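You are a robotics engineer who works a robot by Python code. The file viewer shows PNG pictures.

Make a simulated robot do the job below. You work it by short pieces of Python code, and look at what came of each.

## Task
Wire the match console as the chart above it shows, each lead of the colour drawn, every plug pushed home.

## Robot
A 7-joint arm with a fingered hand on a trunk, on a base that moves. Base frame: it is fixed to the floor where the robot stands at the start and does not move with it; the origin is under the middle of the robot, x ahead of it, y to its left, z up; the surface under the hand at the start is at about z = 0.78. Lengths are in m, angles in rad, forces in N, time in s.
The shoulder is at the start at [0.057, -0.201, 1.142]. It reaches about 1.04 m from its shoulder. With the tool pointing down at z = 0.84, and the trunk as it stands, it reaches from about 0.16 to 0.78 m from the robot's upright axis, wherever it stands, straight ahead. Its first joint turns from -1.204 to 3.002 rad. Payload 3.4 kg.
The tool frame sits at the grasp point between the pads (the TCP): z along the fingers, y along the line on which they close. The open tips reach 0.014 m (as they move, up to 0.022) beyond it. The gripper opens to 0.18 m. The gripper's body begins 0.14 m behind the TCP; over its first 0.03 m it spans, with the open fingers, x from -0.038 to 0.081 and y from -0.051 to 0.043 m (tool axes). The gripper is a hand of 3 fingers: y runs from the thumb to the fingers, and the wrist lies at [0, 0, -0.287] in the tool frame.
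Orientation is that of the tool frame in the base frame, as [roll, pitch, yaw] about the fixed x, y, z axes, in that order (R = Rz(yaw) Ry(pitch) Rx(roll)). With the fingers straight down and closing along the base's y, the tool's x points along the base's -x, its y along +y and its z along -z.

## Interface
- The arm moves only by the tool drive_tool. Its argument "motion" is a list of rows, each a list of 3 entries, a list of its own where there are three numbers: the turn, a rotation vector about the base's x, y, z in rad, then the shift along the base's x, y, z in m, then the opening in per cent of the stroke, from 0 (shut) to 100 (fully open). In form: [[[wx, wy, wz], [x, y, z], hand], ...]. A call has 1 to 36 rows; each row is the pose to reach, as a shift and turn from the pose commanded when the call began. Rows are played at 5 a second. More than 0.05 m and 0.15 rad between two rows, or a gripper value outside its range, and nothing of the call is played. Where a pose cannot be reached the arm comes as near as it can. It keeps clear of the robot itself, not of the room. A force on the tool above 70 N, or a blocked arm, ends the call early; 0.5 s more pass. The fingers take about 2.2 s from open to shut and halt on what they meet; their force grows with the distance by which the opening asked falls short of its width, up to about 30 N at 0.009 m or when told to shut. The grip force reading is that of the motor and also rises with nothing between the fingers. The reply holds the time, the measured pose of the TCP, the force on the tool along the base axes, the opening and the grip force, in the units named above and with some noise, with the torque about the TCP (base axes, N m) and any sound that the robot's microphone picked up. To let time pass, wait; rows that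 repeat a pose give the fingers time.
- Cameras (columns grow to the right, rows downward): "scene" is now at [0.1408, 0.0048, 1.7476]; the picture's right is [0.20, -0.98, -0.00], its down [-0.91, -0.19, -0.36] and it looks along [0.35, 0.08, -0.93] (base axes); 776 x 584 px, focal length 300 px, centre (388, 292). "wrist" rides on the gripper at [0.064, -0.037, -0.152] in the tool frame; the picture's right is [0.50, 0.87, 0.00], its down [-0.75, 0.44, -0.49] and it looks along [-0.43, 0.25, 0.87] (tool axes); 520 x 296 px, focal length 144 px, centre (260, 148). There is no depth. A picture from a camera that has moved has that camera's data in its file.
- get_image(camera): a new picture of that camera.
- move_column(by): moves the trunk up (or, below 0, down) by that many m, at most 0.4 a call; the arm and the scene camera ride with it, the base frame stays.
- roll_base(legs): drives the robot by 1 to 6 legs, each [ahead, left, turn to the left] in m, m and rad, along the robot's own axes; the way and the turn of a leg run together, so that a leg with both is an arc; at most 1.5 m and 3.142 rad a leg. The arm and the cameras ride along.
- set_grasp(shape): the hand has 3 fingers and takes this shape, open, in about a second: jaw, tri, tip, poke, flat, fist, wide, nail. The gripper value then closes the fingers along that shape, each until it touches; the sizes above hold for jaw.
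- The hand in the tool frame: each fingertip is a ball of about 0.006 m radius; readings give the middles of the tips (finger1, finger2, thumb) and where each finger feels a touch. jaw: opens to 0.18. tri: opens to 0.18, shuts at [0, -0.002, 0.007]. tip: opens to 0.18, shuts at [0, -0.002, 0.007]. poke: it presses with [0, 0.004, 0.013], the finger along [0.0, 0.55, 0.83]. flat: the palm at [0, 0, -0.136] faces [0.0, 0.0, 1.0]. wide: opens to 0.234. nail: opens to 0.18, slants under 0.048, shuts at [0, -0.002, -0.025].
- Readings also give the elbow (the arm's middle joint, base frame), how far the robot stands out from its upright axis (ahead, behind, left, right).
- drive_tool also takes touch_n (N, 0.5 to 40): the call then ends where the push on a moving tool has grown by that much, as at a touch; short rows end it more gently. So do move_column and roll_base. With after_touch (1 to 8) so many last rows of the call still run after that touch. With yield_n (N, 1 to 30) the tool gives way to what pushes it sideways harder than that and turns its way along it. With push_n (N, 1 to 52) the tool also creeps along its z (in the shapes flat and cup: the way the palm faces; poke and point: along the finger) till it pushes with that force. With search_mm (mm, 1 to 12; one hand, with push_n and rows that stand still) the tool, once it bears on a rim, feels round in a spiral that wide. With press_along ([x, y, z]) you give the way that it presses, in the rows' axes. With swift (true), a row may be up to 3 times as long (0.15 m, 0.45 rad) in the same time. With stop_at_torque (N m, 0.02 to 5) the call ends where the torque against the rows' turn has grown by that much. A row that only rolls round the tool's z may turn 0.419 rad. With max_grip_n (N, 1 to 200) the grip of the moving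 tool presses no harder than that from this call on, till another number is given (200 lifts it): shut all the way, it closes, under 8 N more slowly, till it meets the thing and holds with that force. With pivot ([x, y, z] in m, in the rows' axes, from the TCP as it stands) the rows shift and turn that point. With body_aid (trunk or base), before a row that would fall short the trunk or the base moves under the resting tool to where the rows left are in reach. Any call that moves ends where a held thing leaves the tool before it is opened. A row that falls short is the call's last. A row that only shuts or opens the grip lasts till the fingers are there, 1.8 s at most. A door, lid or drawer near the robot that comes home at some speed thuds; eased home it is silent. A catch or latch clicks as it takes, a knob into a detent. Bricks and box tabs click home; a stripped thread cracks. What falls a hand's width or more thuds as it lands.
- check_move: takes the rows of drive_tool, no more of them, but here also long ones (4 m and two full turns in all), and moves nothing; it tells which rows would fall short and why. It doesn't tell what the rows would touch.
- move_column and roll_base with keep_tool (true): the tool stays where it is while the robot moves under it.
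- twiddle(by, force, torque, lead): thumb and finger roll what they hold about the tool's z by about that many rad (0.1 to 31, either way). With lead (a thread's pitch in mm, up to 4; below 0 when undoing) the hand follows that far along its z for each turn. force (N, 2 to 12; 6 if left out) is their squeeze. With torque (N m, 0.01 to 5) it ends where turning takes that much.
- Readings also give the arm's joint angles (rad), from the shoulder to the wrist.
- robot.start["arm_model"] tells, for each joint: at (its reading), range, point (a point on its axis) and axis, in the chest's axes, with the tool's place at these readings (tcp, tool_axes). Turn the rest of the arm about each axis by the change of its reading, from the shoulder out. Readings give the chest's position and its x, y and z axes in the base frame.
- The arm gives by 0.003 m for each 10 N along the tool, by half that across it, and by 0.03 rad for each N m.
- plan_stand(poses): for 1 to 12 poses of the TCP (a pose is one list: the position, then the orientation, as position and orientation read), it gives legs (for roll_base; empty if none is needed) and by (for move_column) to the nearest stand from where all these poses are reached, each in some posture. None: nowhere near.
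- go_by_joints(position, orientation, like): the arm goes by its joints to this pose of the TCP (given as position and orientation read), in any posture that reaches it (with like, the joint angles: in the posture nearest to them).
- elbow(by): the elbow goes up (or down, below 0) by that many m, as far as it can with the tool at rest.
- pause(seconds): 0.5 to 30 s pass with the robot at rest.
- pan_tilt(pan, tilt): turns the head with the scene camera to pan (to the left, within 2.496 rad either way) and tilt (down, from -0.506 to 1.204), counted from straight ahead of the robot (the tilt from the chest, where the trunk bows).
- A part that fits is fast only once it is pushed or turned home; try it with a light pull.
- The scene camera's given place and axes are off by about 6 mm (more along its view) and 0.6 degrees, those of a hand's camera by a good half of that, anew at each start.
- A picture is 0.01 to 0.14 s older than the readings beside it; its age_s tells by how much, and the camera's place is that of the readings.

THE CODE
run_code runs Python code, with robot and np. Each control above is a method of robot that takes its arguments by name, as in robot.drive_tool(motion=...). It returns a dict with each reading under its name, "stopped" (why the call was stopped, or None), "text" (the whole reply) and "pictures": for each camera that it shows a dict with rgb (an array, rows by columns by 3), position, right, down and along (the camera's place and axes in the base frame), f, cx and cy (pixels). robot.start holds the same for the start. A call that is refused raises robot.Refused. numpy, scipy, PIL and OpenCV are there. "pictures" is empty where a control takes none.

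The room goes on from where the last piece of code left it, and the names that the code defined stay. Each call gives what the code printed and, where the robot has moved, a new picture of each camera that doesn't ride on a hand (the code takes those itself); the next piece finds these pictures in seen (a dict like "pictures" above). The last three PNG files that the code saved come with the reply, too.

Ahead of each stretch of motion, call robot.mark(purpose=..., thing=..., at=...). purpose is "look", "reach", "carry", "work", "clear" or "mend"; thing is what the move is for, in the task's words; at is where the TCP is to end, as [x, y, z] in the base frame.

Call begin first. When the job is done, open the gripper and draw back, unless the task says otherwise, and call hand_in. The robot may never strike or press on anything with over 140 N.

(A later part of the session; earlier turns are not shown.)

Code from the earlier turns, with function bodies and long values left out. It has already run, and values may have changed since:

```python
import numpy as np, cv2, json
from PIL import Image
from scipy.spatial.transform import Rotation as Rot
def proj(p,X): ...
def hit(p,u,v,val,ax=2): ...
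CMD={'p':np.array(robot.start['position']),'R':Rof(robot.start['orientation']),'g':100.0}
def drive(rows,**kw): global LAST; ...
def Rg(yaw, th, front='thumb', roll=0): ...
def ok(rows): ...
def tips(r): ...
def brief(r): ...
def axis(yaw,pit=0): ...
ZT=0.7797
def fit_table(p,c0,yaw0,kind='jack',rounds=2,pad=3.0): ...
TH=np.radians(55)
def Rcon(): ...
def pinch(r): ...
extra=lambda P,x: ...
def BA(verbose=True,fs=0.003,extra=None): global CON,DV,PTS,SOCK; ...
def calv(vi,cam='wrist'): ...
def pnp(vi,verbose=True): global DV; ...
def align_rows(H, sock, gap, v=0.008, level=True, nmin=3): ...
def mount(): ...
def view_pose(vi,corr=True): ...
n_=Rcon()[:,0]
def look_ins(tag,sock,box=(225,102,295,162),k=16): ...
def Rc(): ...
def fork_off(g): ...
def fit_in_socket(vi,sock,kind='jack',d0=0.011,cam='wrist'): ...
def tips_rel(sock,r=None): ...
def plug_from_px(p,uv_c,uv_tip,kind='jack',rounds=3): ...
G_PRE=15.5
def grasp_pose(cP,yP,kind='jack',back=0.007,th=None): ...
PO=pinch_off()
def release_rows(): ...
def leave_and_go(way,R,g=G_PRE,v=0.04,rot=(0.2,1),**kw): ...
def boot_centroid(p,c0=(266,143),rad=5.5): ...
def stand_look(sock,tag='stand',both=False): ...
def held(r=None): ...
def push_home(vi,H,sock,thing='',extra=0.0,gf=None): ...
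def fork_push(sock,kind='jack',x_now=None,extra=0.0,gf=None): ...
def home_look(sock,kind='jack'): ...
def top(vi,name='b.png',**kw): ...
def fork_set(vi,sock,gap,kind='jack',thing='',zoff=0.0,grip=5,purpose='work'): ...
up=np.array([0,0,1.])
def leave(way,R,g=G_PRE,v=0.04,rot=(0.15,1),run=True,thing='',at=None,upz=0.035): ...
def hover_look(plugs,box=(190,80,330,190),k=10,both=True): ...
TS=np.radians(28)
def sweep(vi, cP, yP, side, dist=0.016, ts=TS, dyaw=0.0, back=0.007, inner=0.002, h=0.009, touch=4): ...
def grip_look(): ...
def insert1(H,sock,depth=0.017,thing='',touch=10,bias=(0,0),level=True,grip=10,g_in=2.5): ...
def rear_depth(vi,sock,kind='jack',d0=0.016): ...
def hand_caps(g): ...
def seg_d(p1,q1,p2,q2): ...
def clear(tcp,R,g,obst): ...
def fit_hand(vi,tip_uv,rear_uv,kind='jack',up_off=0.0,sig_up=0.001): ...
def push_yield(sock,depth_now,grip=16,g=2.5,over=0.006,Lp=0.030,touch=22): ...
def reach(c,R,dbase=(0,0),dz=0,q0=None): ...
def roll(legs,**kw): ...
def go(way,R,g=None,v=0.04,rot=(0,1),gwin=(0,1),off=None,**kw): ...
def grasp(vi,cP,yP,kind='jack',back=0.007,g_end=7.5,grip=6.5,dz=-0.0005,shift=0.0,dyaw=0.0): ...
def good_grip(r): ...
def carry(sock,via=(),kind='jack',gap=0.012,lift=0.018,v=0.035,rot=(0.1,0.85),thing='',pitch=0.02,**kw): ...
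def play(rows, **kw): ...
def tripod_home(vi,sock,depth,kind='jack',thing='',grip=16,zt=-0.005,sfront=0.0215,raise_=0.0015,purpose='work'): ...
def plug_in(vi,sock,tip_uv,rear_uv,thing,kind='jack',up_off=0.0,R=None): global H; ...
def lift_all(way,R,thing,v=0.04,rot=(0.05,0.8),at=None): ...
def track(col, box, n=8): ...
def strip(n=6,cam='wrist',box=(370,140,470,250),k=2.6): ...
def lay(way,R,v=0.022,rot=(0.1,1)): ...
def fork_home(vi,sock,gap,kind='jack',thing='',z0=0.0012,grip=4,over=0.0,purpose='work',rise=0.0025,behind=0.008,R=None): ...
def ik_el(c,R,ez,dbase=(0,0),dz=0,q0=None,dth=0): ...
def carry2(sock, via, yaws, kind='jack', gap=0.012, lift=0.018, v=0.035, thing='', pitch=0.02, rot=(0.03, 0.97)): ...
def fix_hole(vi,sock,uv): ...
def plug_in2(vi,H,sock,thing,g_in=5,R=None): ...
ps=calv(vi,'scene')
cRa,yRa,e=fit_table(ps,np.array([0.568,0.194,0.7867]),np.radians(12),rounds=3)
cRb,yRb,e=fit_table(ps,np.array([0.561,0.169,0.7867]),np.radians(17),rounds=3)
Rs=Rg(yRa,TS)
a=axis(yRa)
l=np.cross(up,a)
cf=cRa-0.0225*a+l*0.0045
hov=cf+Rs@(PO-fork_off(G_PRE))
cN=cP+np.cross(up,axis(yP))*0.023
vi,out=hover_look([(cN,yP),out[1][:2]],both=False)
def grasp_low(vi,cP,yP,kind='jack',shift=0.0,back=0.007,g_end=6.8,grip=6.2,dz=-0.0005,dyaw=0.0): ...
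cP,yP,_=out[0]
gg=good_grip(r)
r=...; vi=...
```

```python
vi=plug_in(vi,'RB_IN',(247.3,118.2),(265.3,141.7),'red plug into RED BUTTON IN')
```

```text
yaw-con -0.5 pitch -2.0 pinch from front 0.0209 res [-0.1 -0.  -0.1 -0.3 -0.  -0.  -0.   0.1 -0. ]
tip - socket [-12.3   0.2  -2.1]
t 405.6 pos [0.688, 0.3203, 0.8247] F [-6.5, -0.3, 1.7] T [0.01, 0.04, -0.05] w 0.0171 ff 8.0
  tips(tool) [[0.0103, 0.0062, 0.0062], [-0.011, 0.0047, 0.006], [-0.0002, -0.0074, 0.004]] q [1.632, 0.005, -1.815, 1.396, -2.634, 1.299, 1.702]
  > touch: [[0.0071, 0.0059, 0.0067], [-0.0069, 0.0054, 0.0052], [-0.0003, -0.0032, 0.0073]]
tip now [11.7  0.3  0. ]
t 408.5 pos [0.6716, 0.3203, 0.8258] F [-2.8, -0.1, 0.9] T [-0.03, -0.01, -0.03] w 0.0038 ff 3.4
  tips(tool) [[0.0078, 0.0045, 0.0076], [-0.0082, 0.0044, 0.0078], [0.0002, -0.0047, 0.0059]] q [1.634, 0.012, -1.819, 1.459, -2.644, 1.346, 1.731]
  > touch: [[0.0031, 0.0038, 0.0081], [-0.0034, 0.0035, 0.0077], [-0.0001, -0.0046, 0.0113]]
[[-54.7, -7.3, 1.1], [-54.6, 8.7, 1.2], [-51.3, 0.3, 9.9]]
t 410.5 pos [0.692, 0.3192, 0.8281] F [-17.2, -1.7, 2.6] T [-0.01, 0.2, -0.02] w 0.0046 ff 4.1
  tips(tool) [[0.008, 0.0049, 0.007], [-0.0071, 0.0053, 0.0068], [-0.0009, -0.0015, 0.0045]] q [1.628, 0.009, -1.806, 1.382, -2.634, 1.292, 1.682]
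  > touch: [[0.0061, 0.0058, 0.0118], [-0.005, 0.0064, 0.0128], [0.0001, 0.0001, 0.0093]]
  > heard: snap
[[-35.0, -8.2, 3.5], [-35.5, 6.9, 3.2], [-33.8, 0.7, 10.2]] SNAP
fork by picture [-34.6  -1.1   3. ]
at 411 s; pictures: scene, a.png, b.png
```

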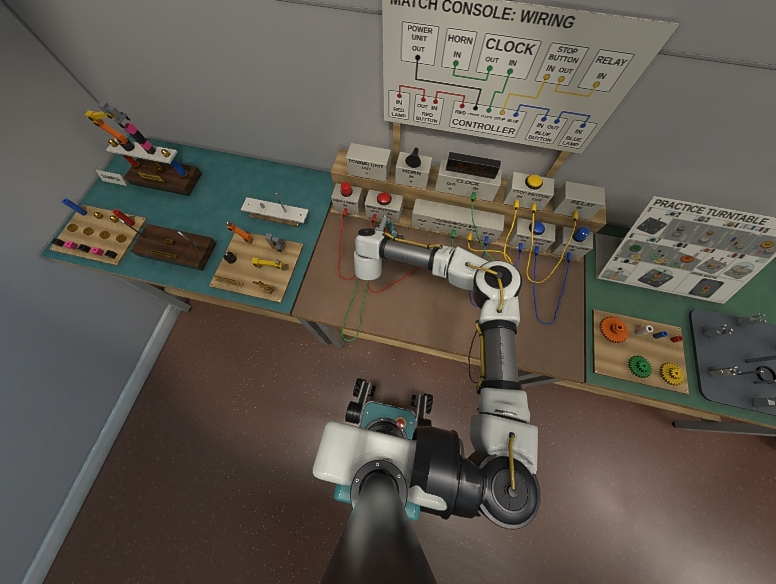

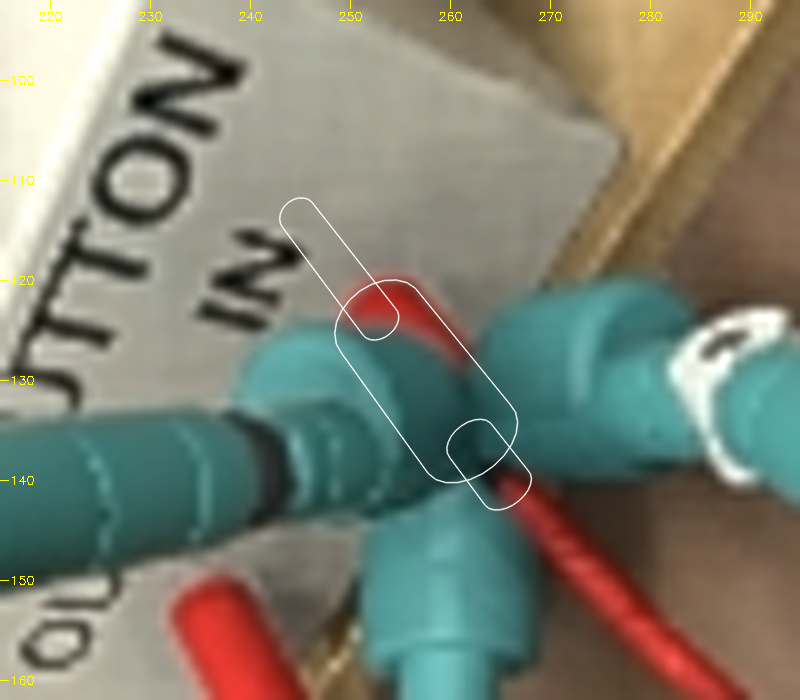

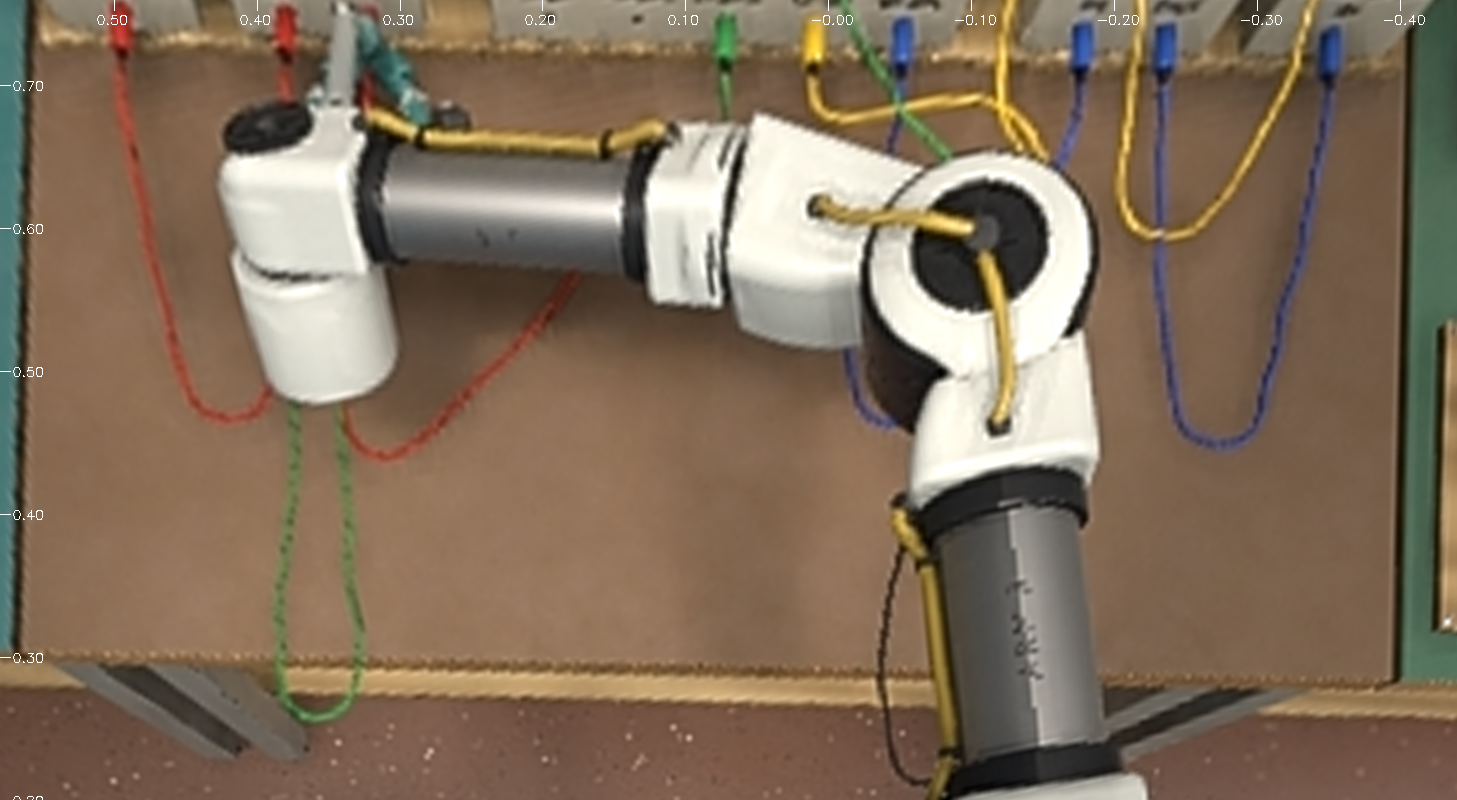

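```python
pw=calv(vi); print(proj(pw,np.array([0.60,0.158,0.7867])))
Image.fromarray(np.clip(pw['f32']*1.4,0,255).astype(np.uint8)).resize((1300,740),Image.BICUBIC).save('a.png')
```

```text
[539.237   19.7731]
at 411 s; pictures: a.png
```

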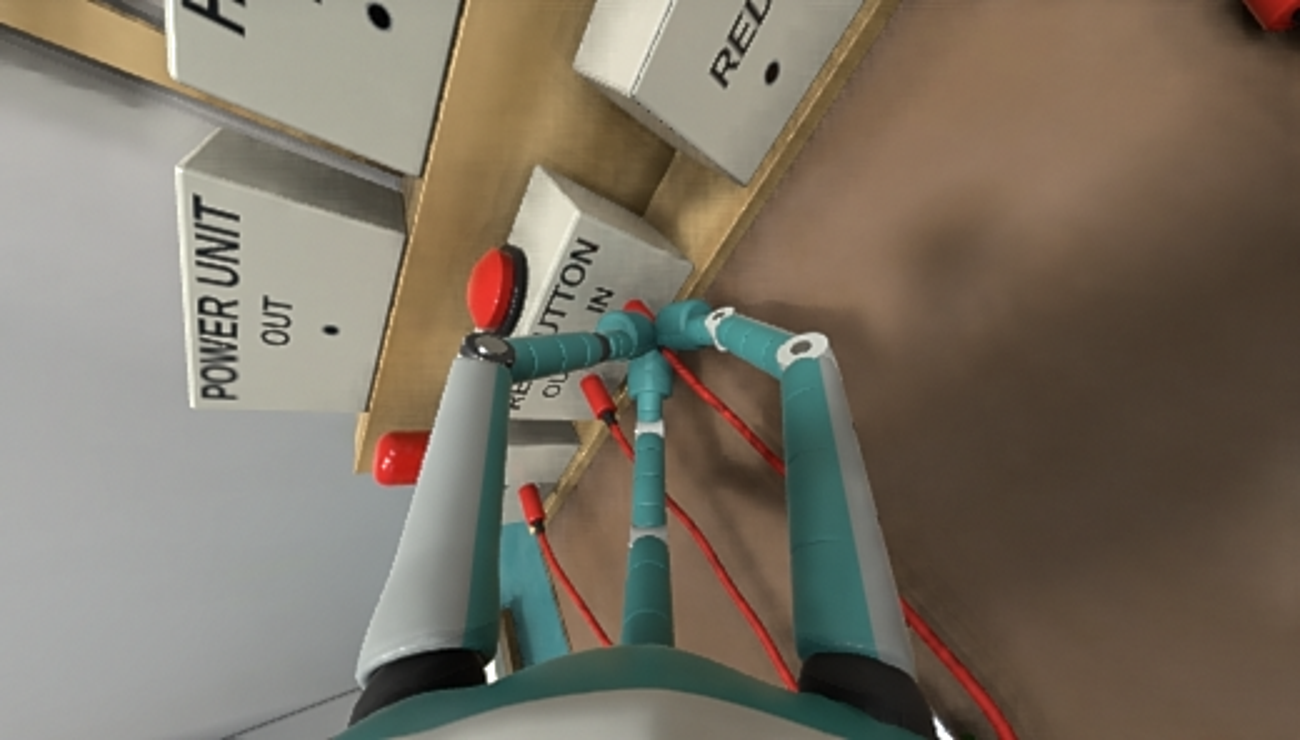

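```python
rear=hit(pw,516,6,0.7867); print(rear)
yS=np.radians(-27); cS=rear+axis(yS)*0.014
cg,Rt=grasp_pose(cS,yS); hov=cg+[0,0,0.028]
r=leave([[0.635,0.245,0.855],hov+[0.003,0.012,0.016],hov],Rt,thing='second red lead, second plug',upz=0.026,v=0.035)
vi,out=hover_look([(cS,yS)]); top(vi)
```

```text
[0.6129 0.152  0.7867]
t 413.0 pos [0.6206, 0.1457, 0.8247] F [-0.6, -0.4, 0.2] T [0.01, 0.02, -0.01] w 0.028 ff 0.0
  tips(tool) [[0.0185, 0.0101, 0.0073], [-0.0182, 0.0097, 0.0063], [-0.0005, -0.0197, 0.0081]] q [1.674, 0.188, -1.852, 1.66, -2.492, 1.698, 2.011]
110 wrist {'C_RED': [1.6, 0.5], 'PWR': [1.6, 0.3], 'HORN': [1.8, 0.4], 'CLK_OUT': [1.7, 0.5]}
pnp [ 0.728  -1.3519 -0.1258  0.1208  0.3648  0.7706]
[0.6208 0.1403 0.7867] -35.00572950970779 5.507573161016993
at 413 s; pictures: scene, a.png, b.png
```

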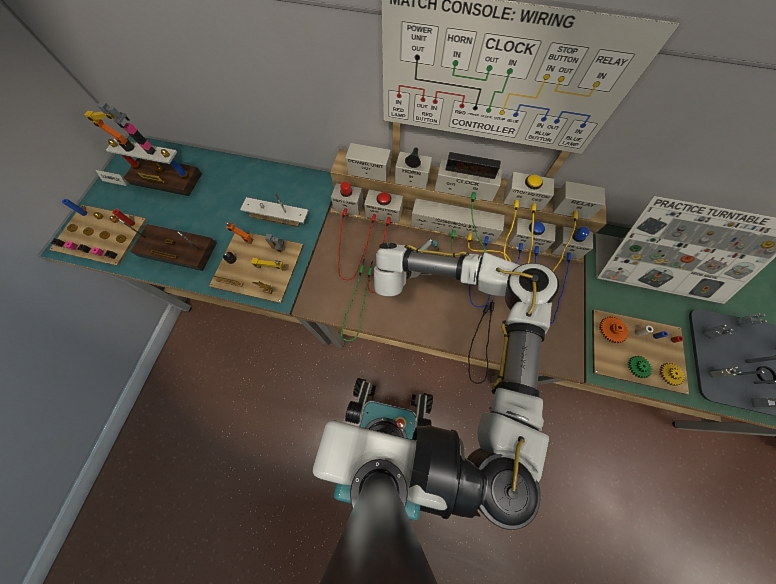

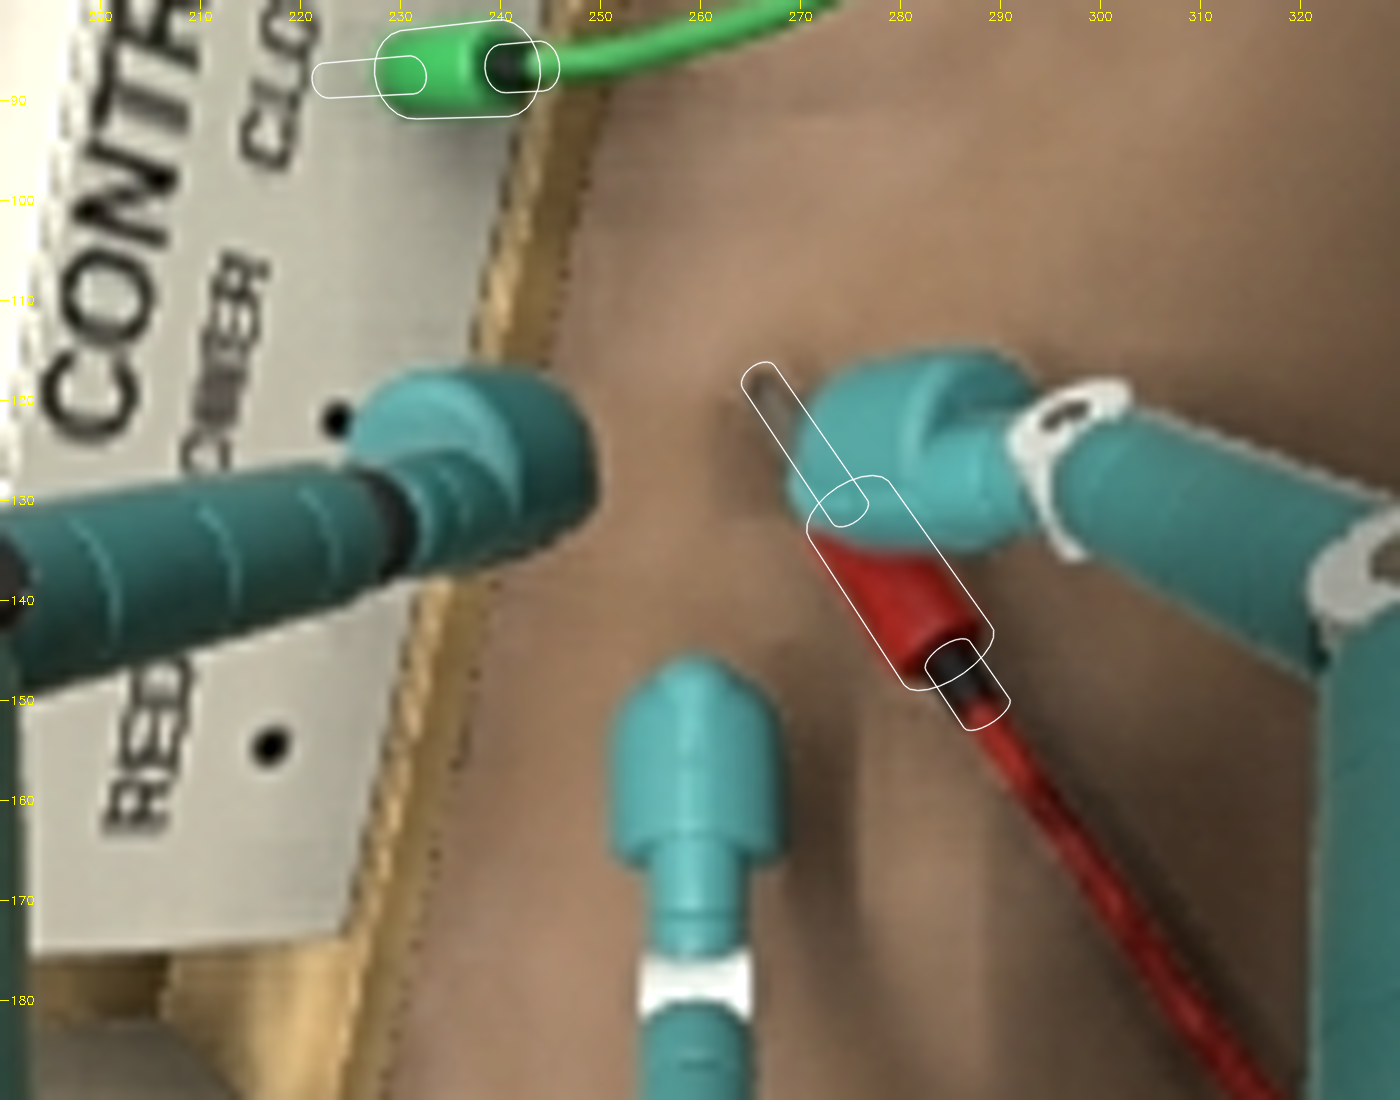

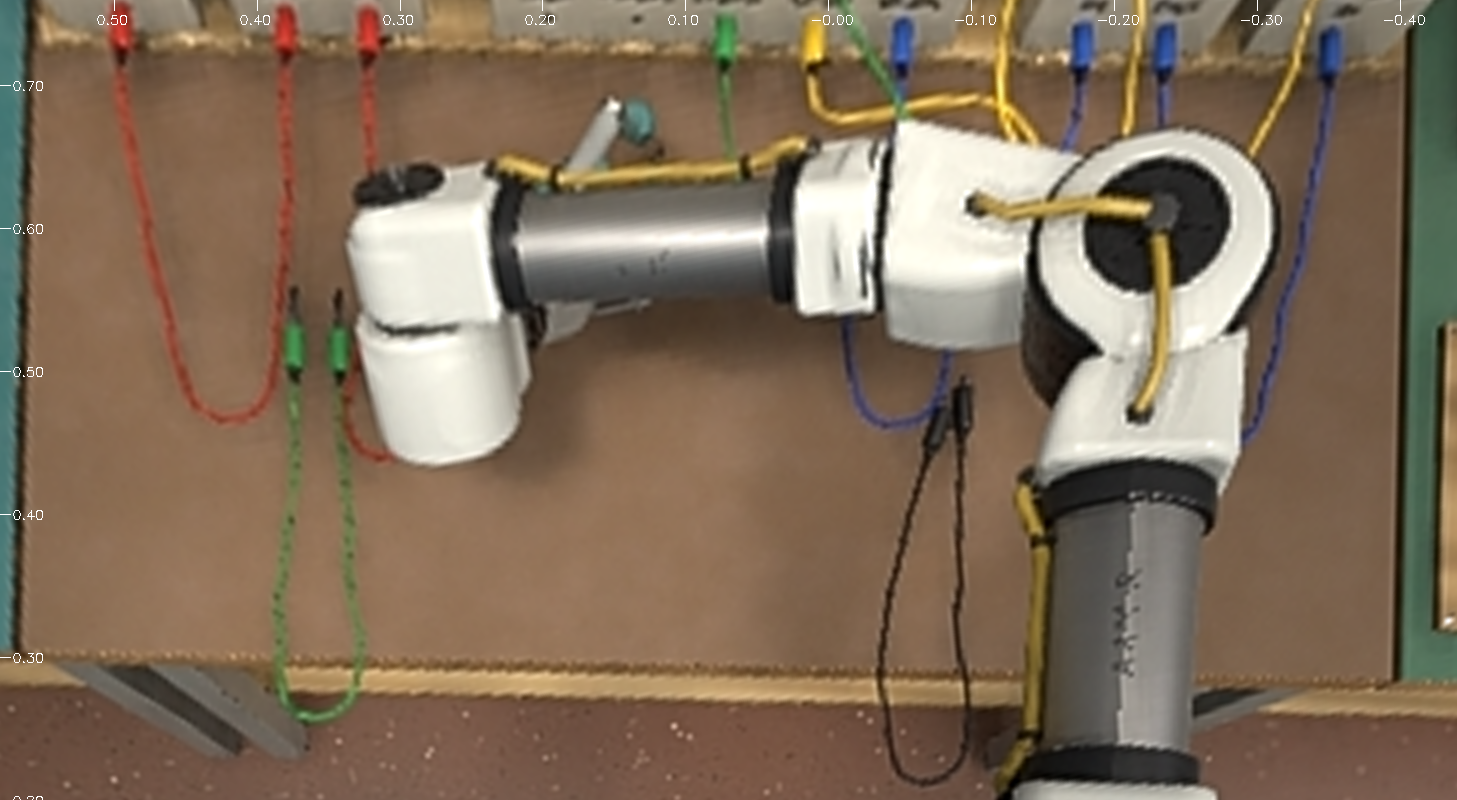

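```python
cP,yP,_=out[0]
r=grasp(vi,cP,yP,g_end=6.3,grip=6.2,dyaw=0.02,dz=-0.001); gg=good_grip(r); print(gg)
if gg:
    r=carry2('C_RED',[[0.612,0.14,0.875],[0.63,0.16,0.865]],[(0.55,26),(0.8,20)],thing='red lead to CONTROLLER RED',lift=0.018,v=0.03)
    if r is not None and held(r): good_grip(r); vi=stand_look('C_RED',both=True); top(vi)
else: grip_look()
```

```text
t 415.0 pos [0.6139, 0.1461, 0.7967] F [-1.0, -0.2, 0.2] T [0.0, -0.01, 0.0] w 0.0189 ff 6.2
  tips(tool) [[0.0119, 0.0047, 0.006], [-0.0108, 0.0049, 0.0062], [0.0003, -0.0096, 0.0055]] q [1.686, 0.073, -1.965, 1.518, -2.381, 1.689, 2.155]
  > mean force: [-0.06, 0.12, -0.14]
  > touch: [[0.0068, 0.0055, 0.0068], [-0.0078, 0.005, 0.006], [-0.0001, -0.0052, 0.0078]]
 tips z [ 9.7  9.4 21.7]
  span 0.0227 contact below tip centre 0.0005
True
rows 17
t 418.9 pos [0.6624, 0.1971, 0.8258] F [-0.4, 0.2, -1.0] T [0.0, 0.0, -0.02] w 0.0189 ff 5.7
  tips(tool) [[0.0117, 0.0052, 0.0043], [-0.0108, 0.0049, 0.0062], [0.0003, -0.0096, 0.0055]] q [1.789, 0.26, -1.988, 1.73, -2.583, 1.257, 1.855]
  > touch: [[0.0062, 0.0049, 0.0062], [-0.0066, 0.0048, 0.0062], [-0.0003, -0.004, 0.008]]
  span 0.0225 contact below tip centre 0.0004
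111 wrist {'C_PWR': [1.0, 0.9], 'PWR': [1.9, 1.2], 'HORN': [1.5, 1.5]}
pnp [ 0.8093 -1.0241  0.6311 -0.6726  1.2637  1.3925]
at 419 s; pictures: scene, a.png, b.png
```

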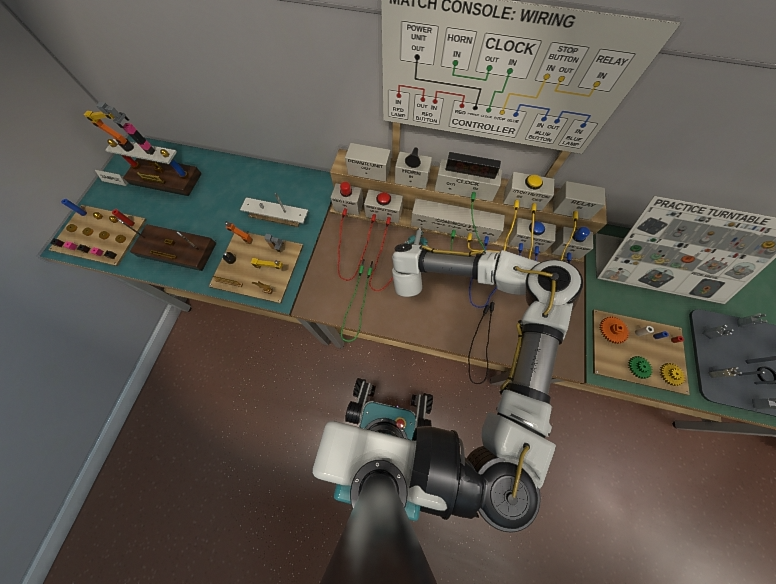

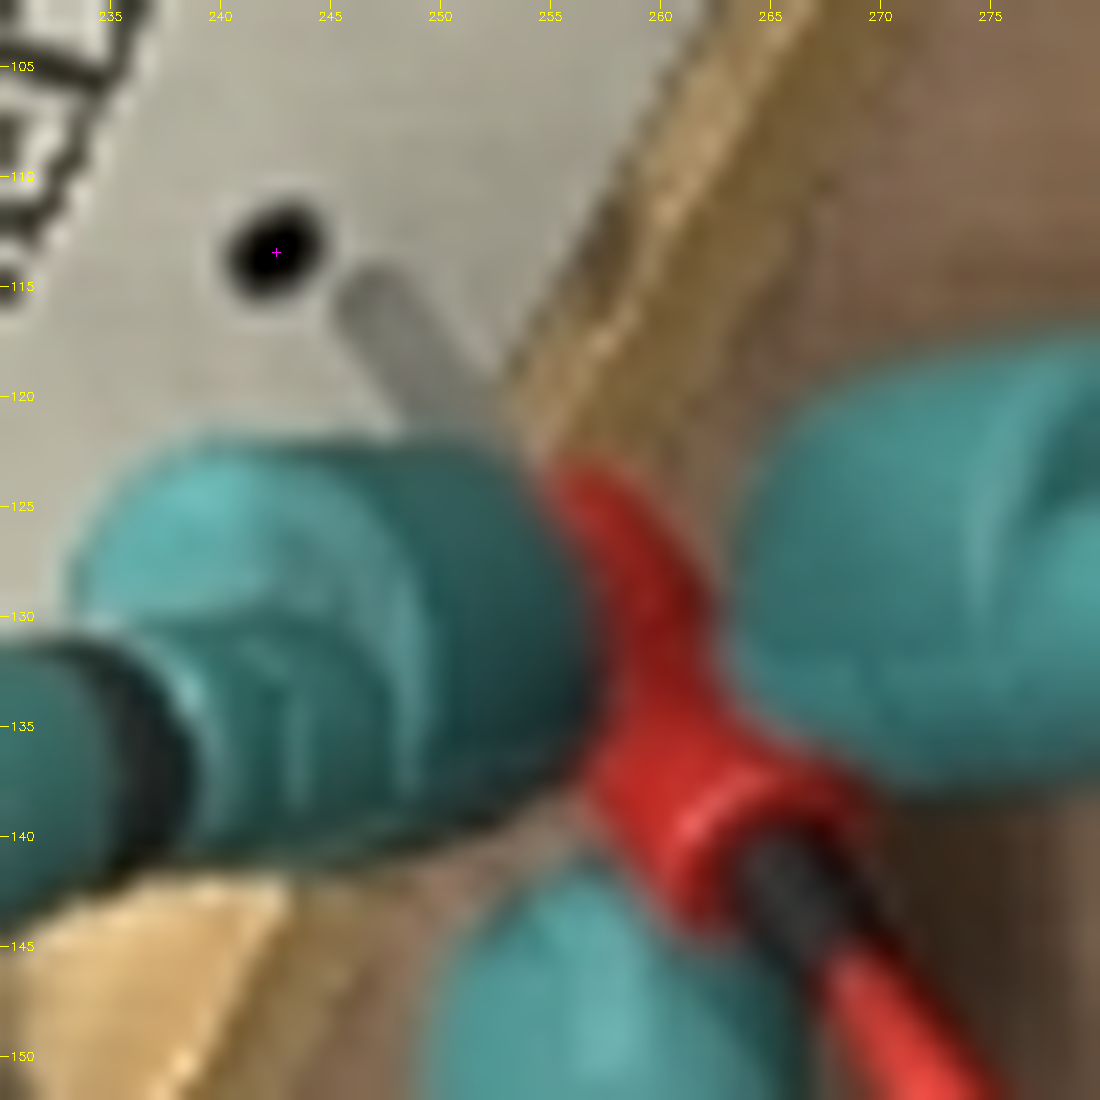

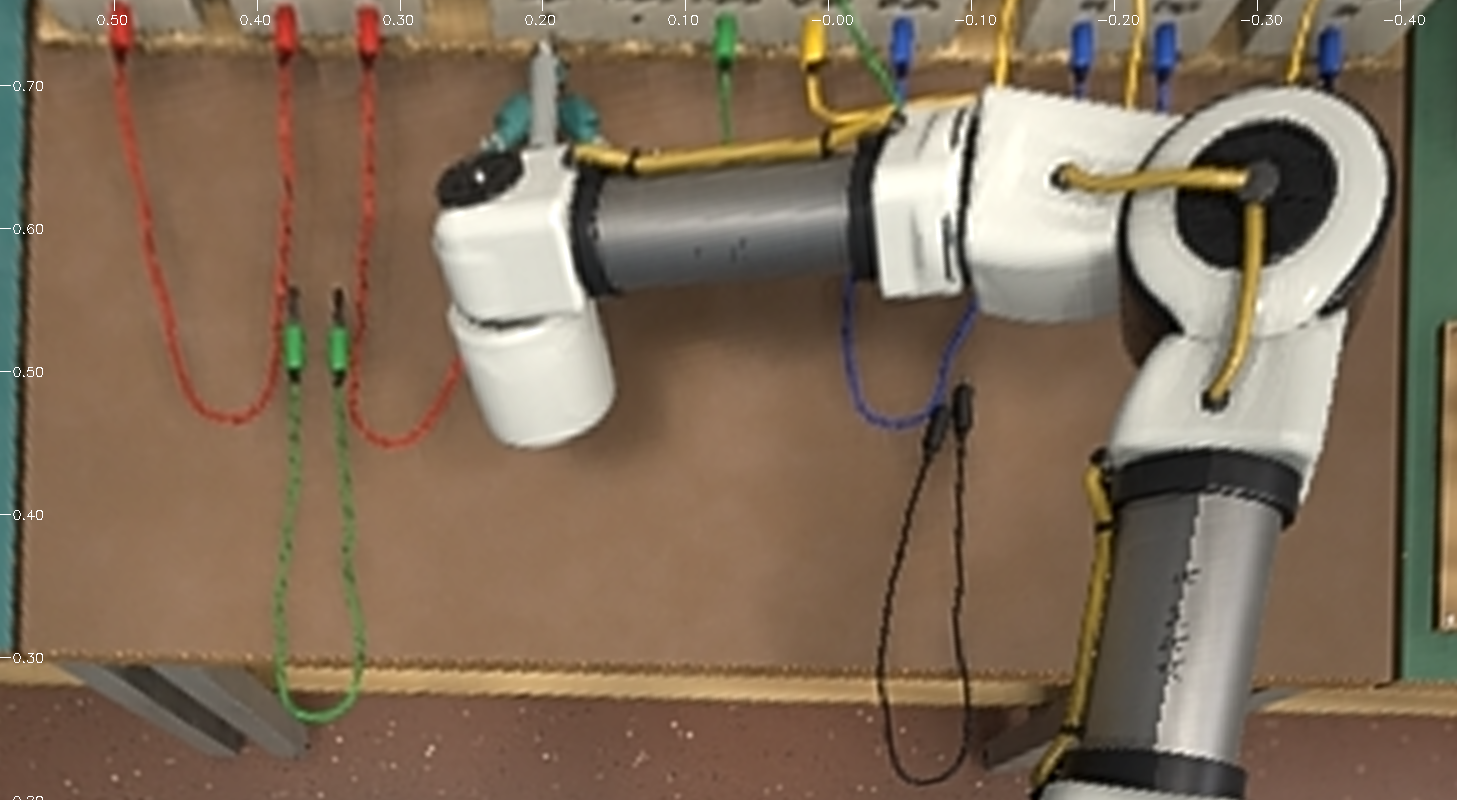

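```python
H=fit_hand(vi,(247.3,115.9),(264.7,140.8))
vi=plug_in2(vi,H,'C_RED','red plug into CONTROLLER RED',g_in=4.5)
```

```text
yaw-con -3.0 pitch -0.9 pinch from front 0.0239 res [ 0.1  0.  -0.5 -0.2  0.6 -0.   0.  -0.   0.1]
tip - socket [-10.1  -3.8   0.1]
t 421.1 pos [0.6851, 0.199, 0.8245] F [-5.1, -0.9, 0.9] T [-0.02, 0.04, -0.03] w 0.0184 ff 8.0
  tips(tool) [[0.0117, 0.0052, 0.0043], [-0.0104, 0.0056, 0.0046], [0.0007, -0.0077, 0.0041]] q [1.787, 0.267, -2.005, 1.677, -2.608, 1.161, 1.815]
  > touch: [[0.0076, 0.0047, 0.0063], [-0.0077, 0.0051, 0.005], [0.0001, -0.0041, 0.0071]]
tip now [11.5  1.3 -0.7]
t 424.5 pos [0.6712, 0.1989, 0.8267] F [-2.2, -0.4, 1.6] T [0.01, 0.03, -0.04] w 0.0046 ff 3.9
  tips(tool) [[0.0069, 0.0054, 0.0054], [-0.0071, 0.0044, 0.0056], [-0.0002, -0.0033, 0.0058]] q [1.791, 0.281, -2.0, 1.728, -2.616, 1.197, 1.833]
  > touch: [[0.0058, 0.004, 0.0118], -, [-0.0007, -0.0005, 0.0081]]
[[-54.7, -5.1, 2.4], [-54.8, 8.9, 3.2], [-50.1, 2.2, 9.5]]
t 426.4 pos [0.6752, 0.1986, 0.8276] F [-8.3, -1.8, 2.9] T [0.0, 0.11, 0.0] w 0.0051 ff 4.2
  tips(tool) [[0.0087, 0.0063, 0.0049], [-0.0085, 0.0069, 0.0058], [0.0, -0.0026, 0.0062]] q [1.785, 0.283, -1.983, 1.702, -2.59, 1.178, 1.796]
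  > touch: [[0.0071, 0.0068, 0.0114], [-0.007, 0.0054, 0.0119], [0.0, 0.0012, 0.009]]
  > stopped in row 7: the force on the tool changed by as much as was asked; the commanded pose now lies on the row's line, as far along as the tool got
[[-51.7, -7.2, 2.8], [-52.2, 10.0, 1.9], [-46.1, 1.8, 9.5]] no snap
fork by picture [-51.9   0.7   1.8]
at 426 s; pictures: scene, a.png, b.png
```

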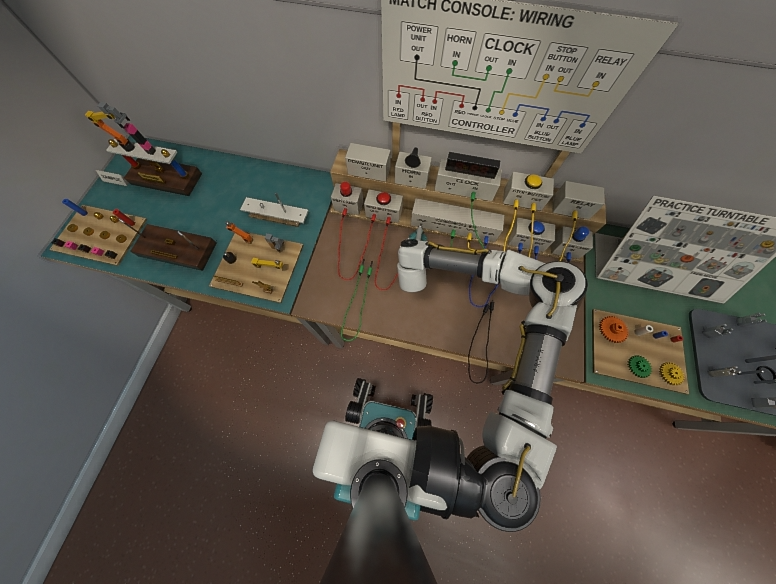

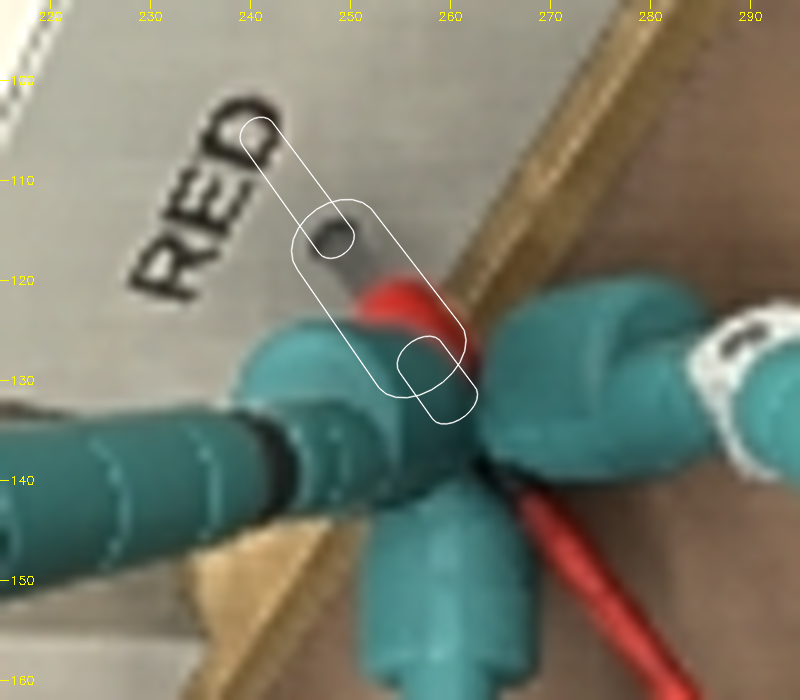

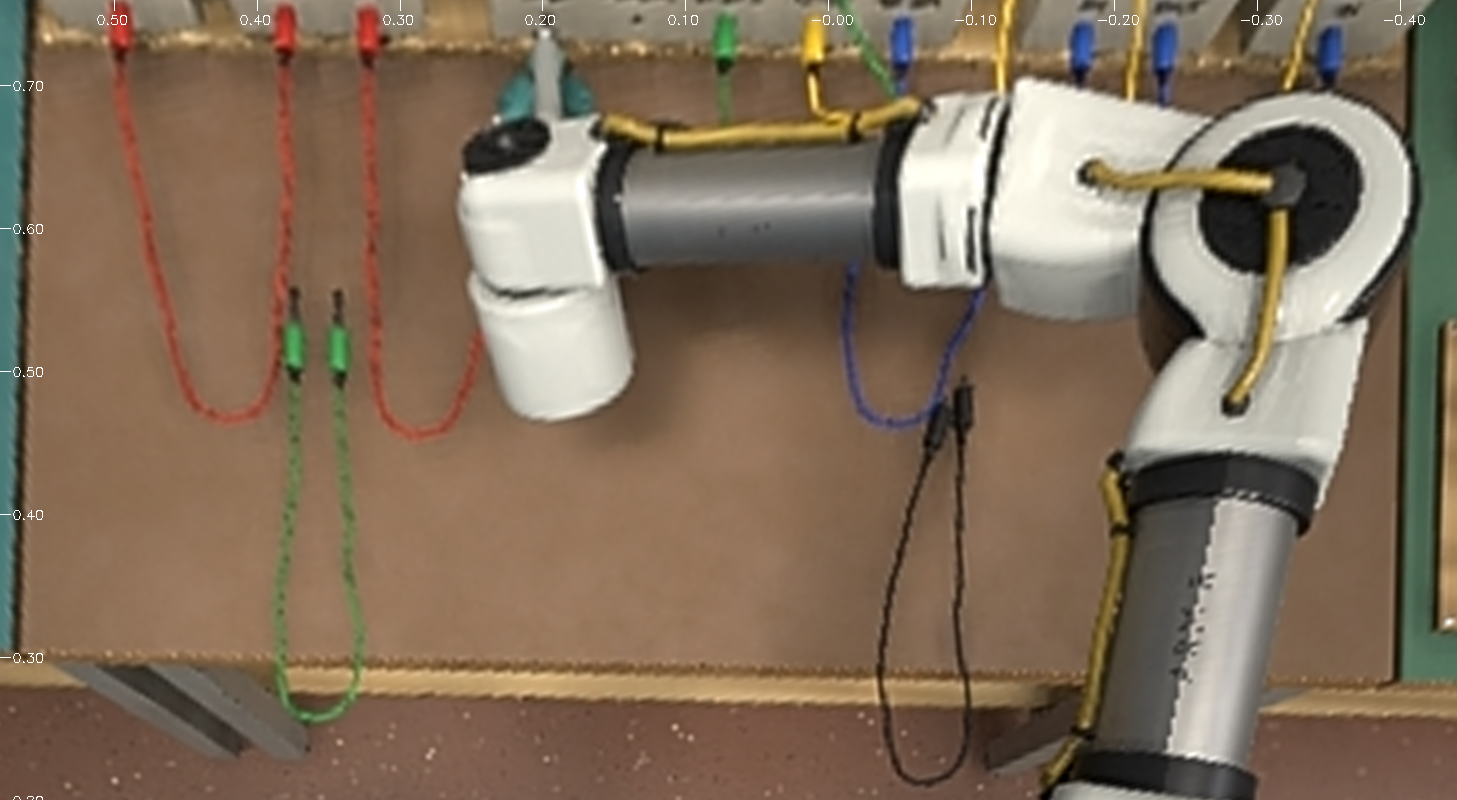

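```python
l_=Rc()[:,1]
r=drive([[[0,0,0],-l_*0.001+up*0.0016,0],[[0,0,0],-l_*0.002+up*0.003+n_*0.001,0],[[0,0,0],-l_*0.0023+up*0.0036+n_*0.004,0]],max_grip_n=4,touch_n=12); brief(r); print(np.round(tips_rel('C_RED'),1).tolist())
```

```text
t 427.5 pos [0.6806, 0.1969, 0.8309] F [-5.8, -0.4, 0.5] T [-0.01, 0.06, 0.01] w 0.0045 ff 3.9
  tips(tool) [[0.0082, 0.0064, 0.0059], [-0.0086, 0.006, 0.0059], [0.0, -0.0026, 0.0062]] q [1.789, 0.29, -1.979, 1.696, -2.588, 1.169, 1.787]
  > touch: [[0.0059, 0.0068, 0.0122], [-0.0072, 0.0063, 0.0127], [-0.0001, 0.0018, 0.008]]
[[-45.5, -8.2, 5.5], [-46.2, 8.6, 5.9], [-40.7, 0.3, 12.8]]
at 427 s; pictures: scene
```

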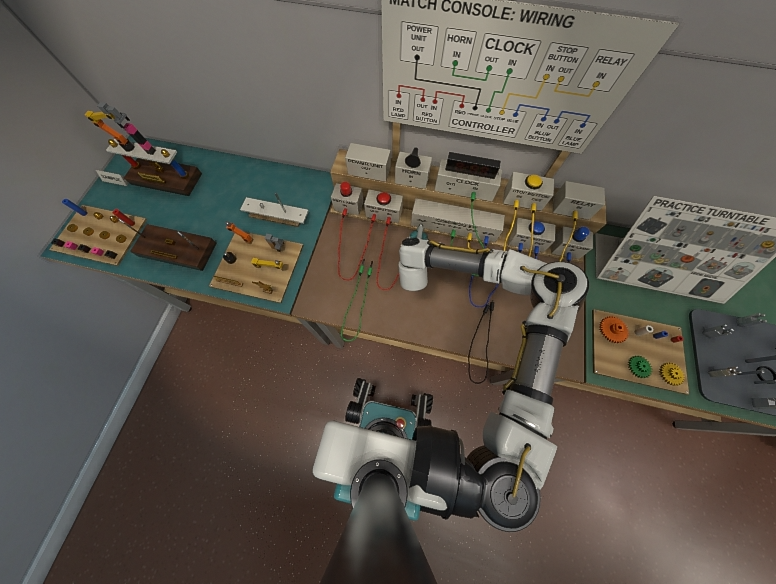

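```python
D=0.019
r=drive([[[0,0,0],n_*D*i/5-l_*0.0005*min(1,i/3)-up*0.0005*min(1,i/3),0] for i in range(1,6)],max_grip_n=4,yield_n=1,touch_n=20); brief(r); print(np.round(tips_rel('C_RED'),1).tolist())
vi=home_look('C_RED'); top(vi)
```

```text
t 428.9 pos [0.6922, 0.1973, 0.8317] F [-13.6, -0.5, 2.5] T [-0.02, 0.22, 0.03] w 0.0057 ff 3.4
  tips(tool) [[0.0084, 0.006, 0.0064], [-0.0093, 0.0068, 0.006], [0.0, -0.001, 0.0066]] q [1.777, 0.281, -1.974, 1.651, -2.601, 1.152, 1.775]
  > touch: [[0.0061, 0.0092, 0.012], [-0.0072, 0.0077, 0.0133], [0.0, 0.0031, 0.008]]
  > heard: snap
[[-33.2, -7.7, 6.3], [-34.8, 9.9, 6.0], [-29.6, 0.8, 12.2]]
fork by picture [-32.4  -0.4   5.2]
at 429 s; pictures: scene, a.png, b.png
```

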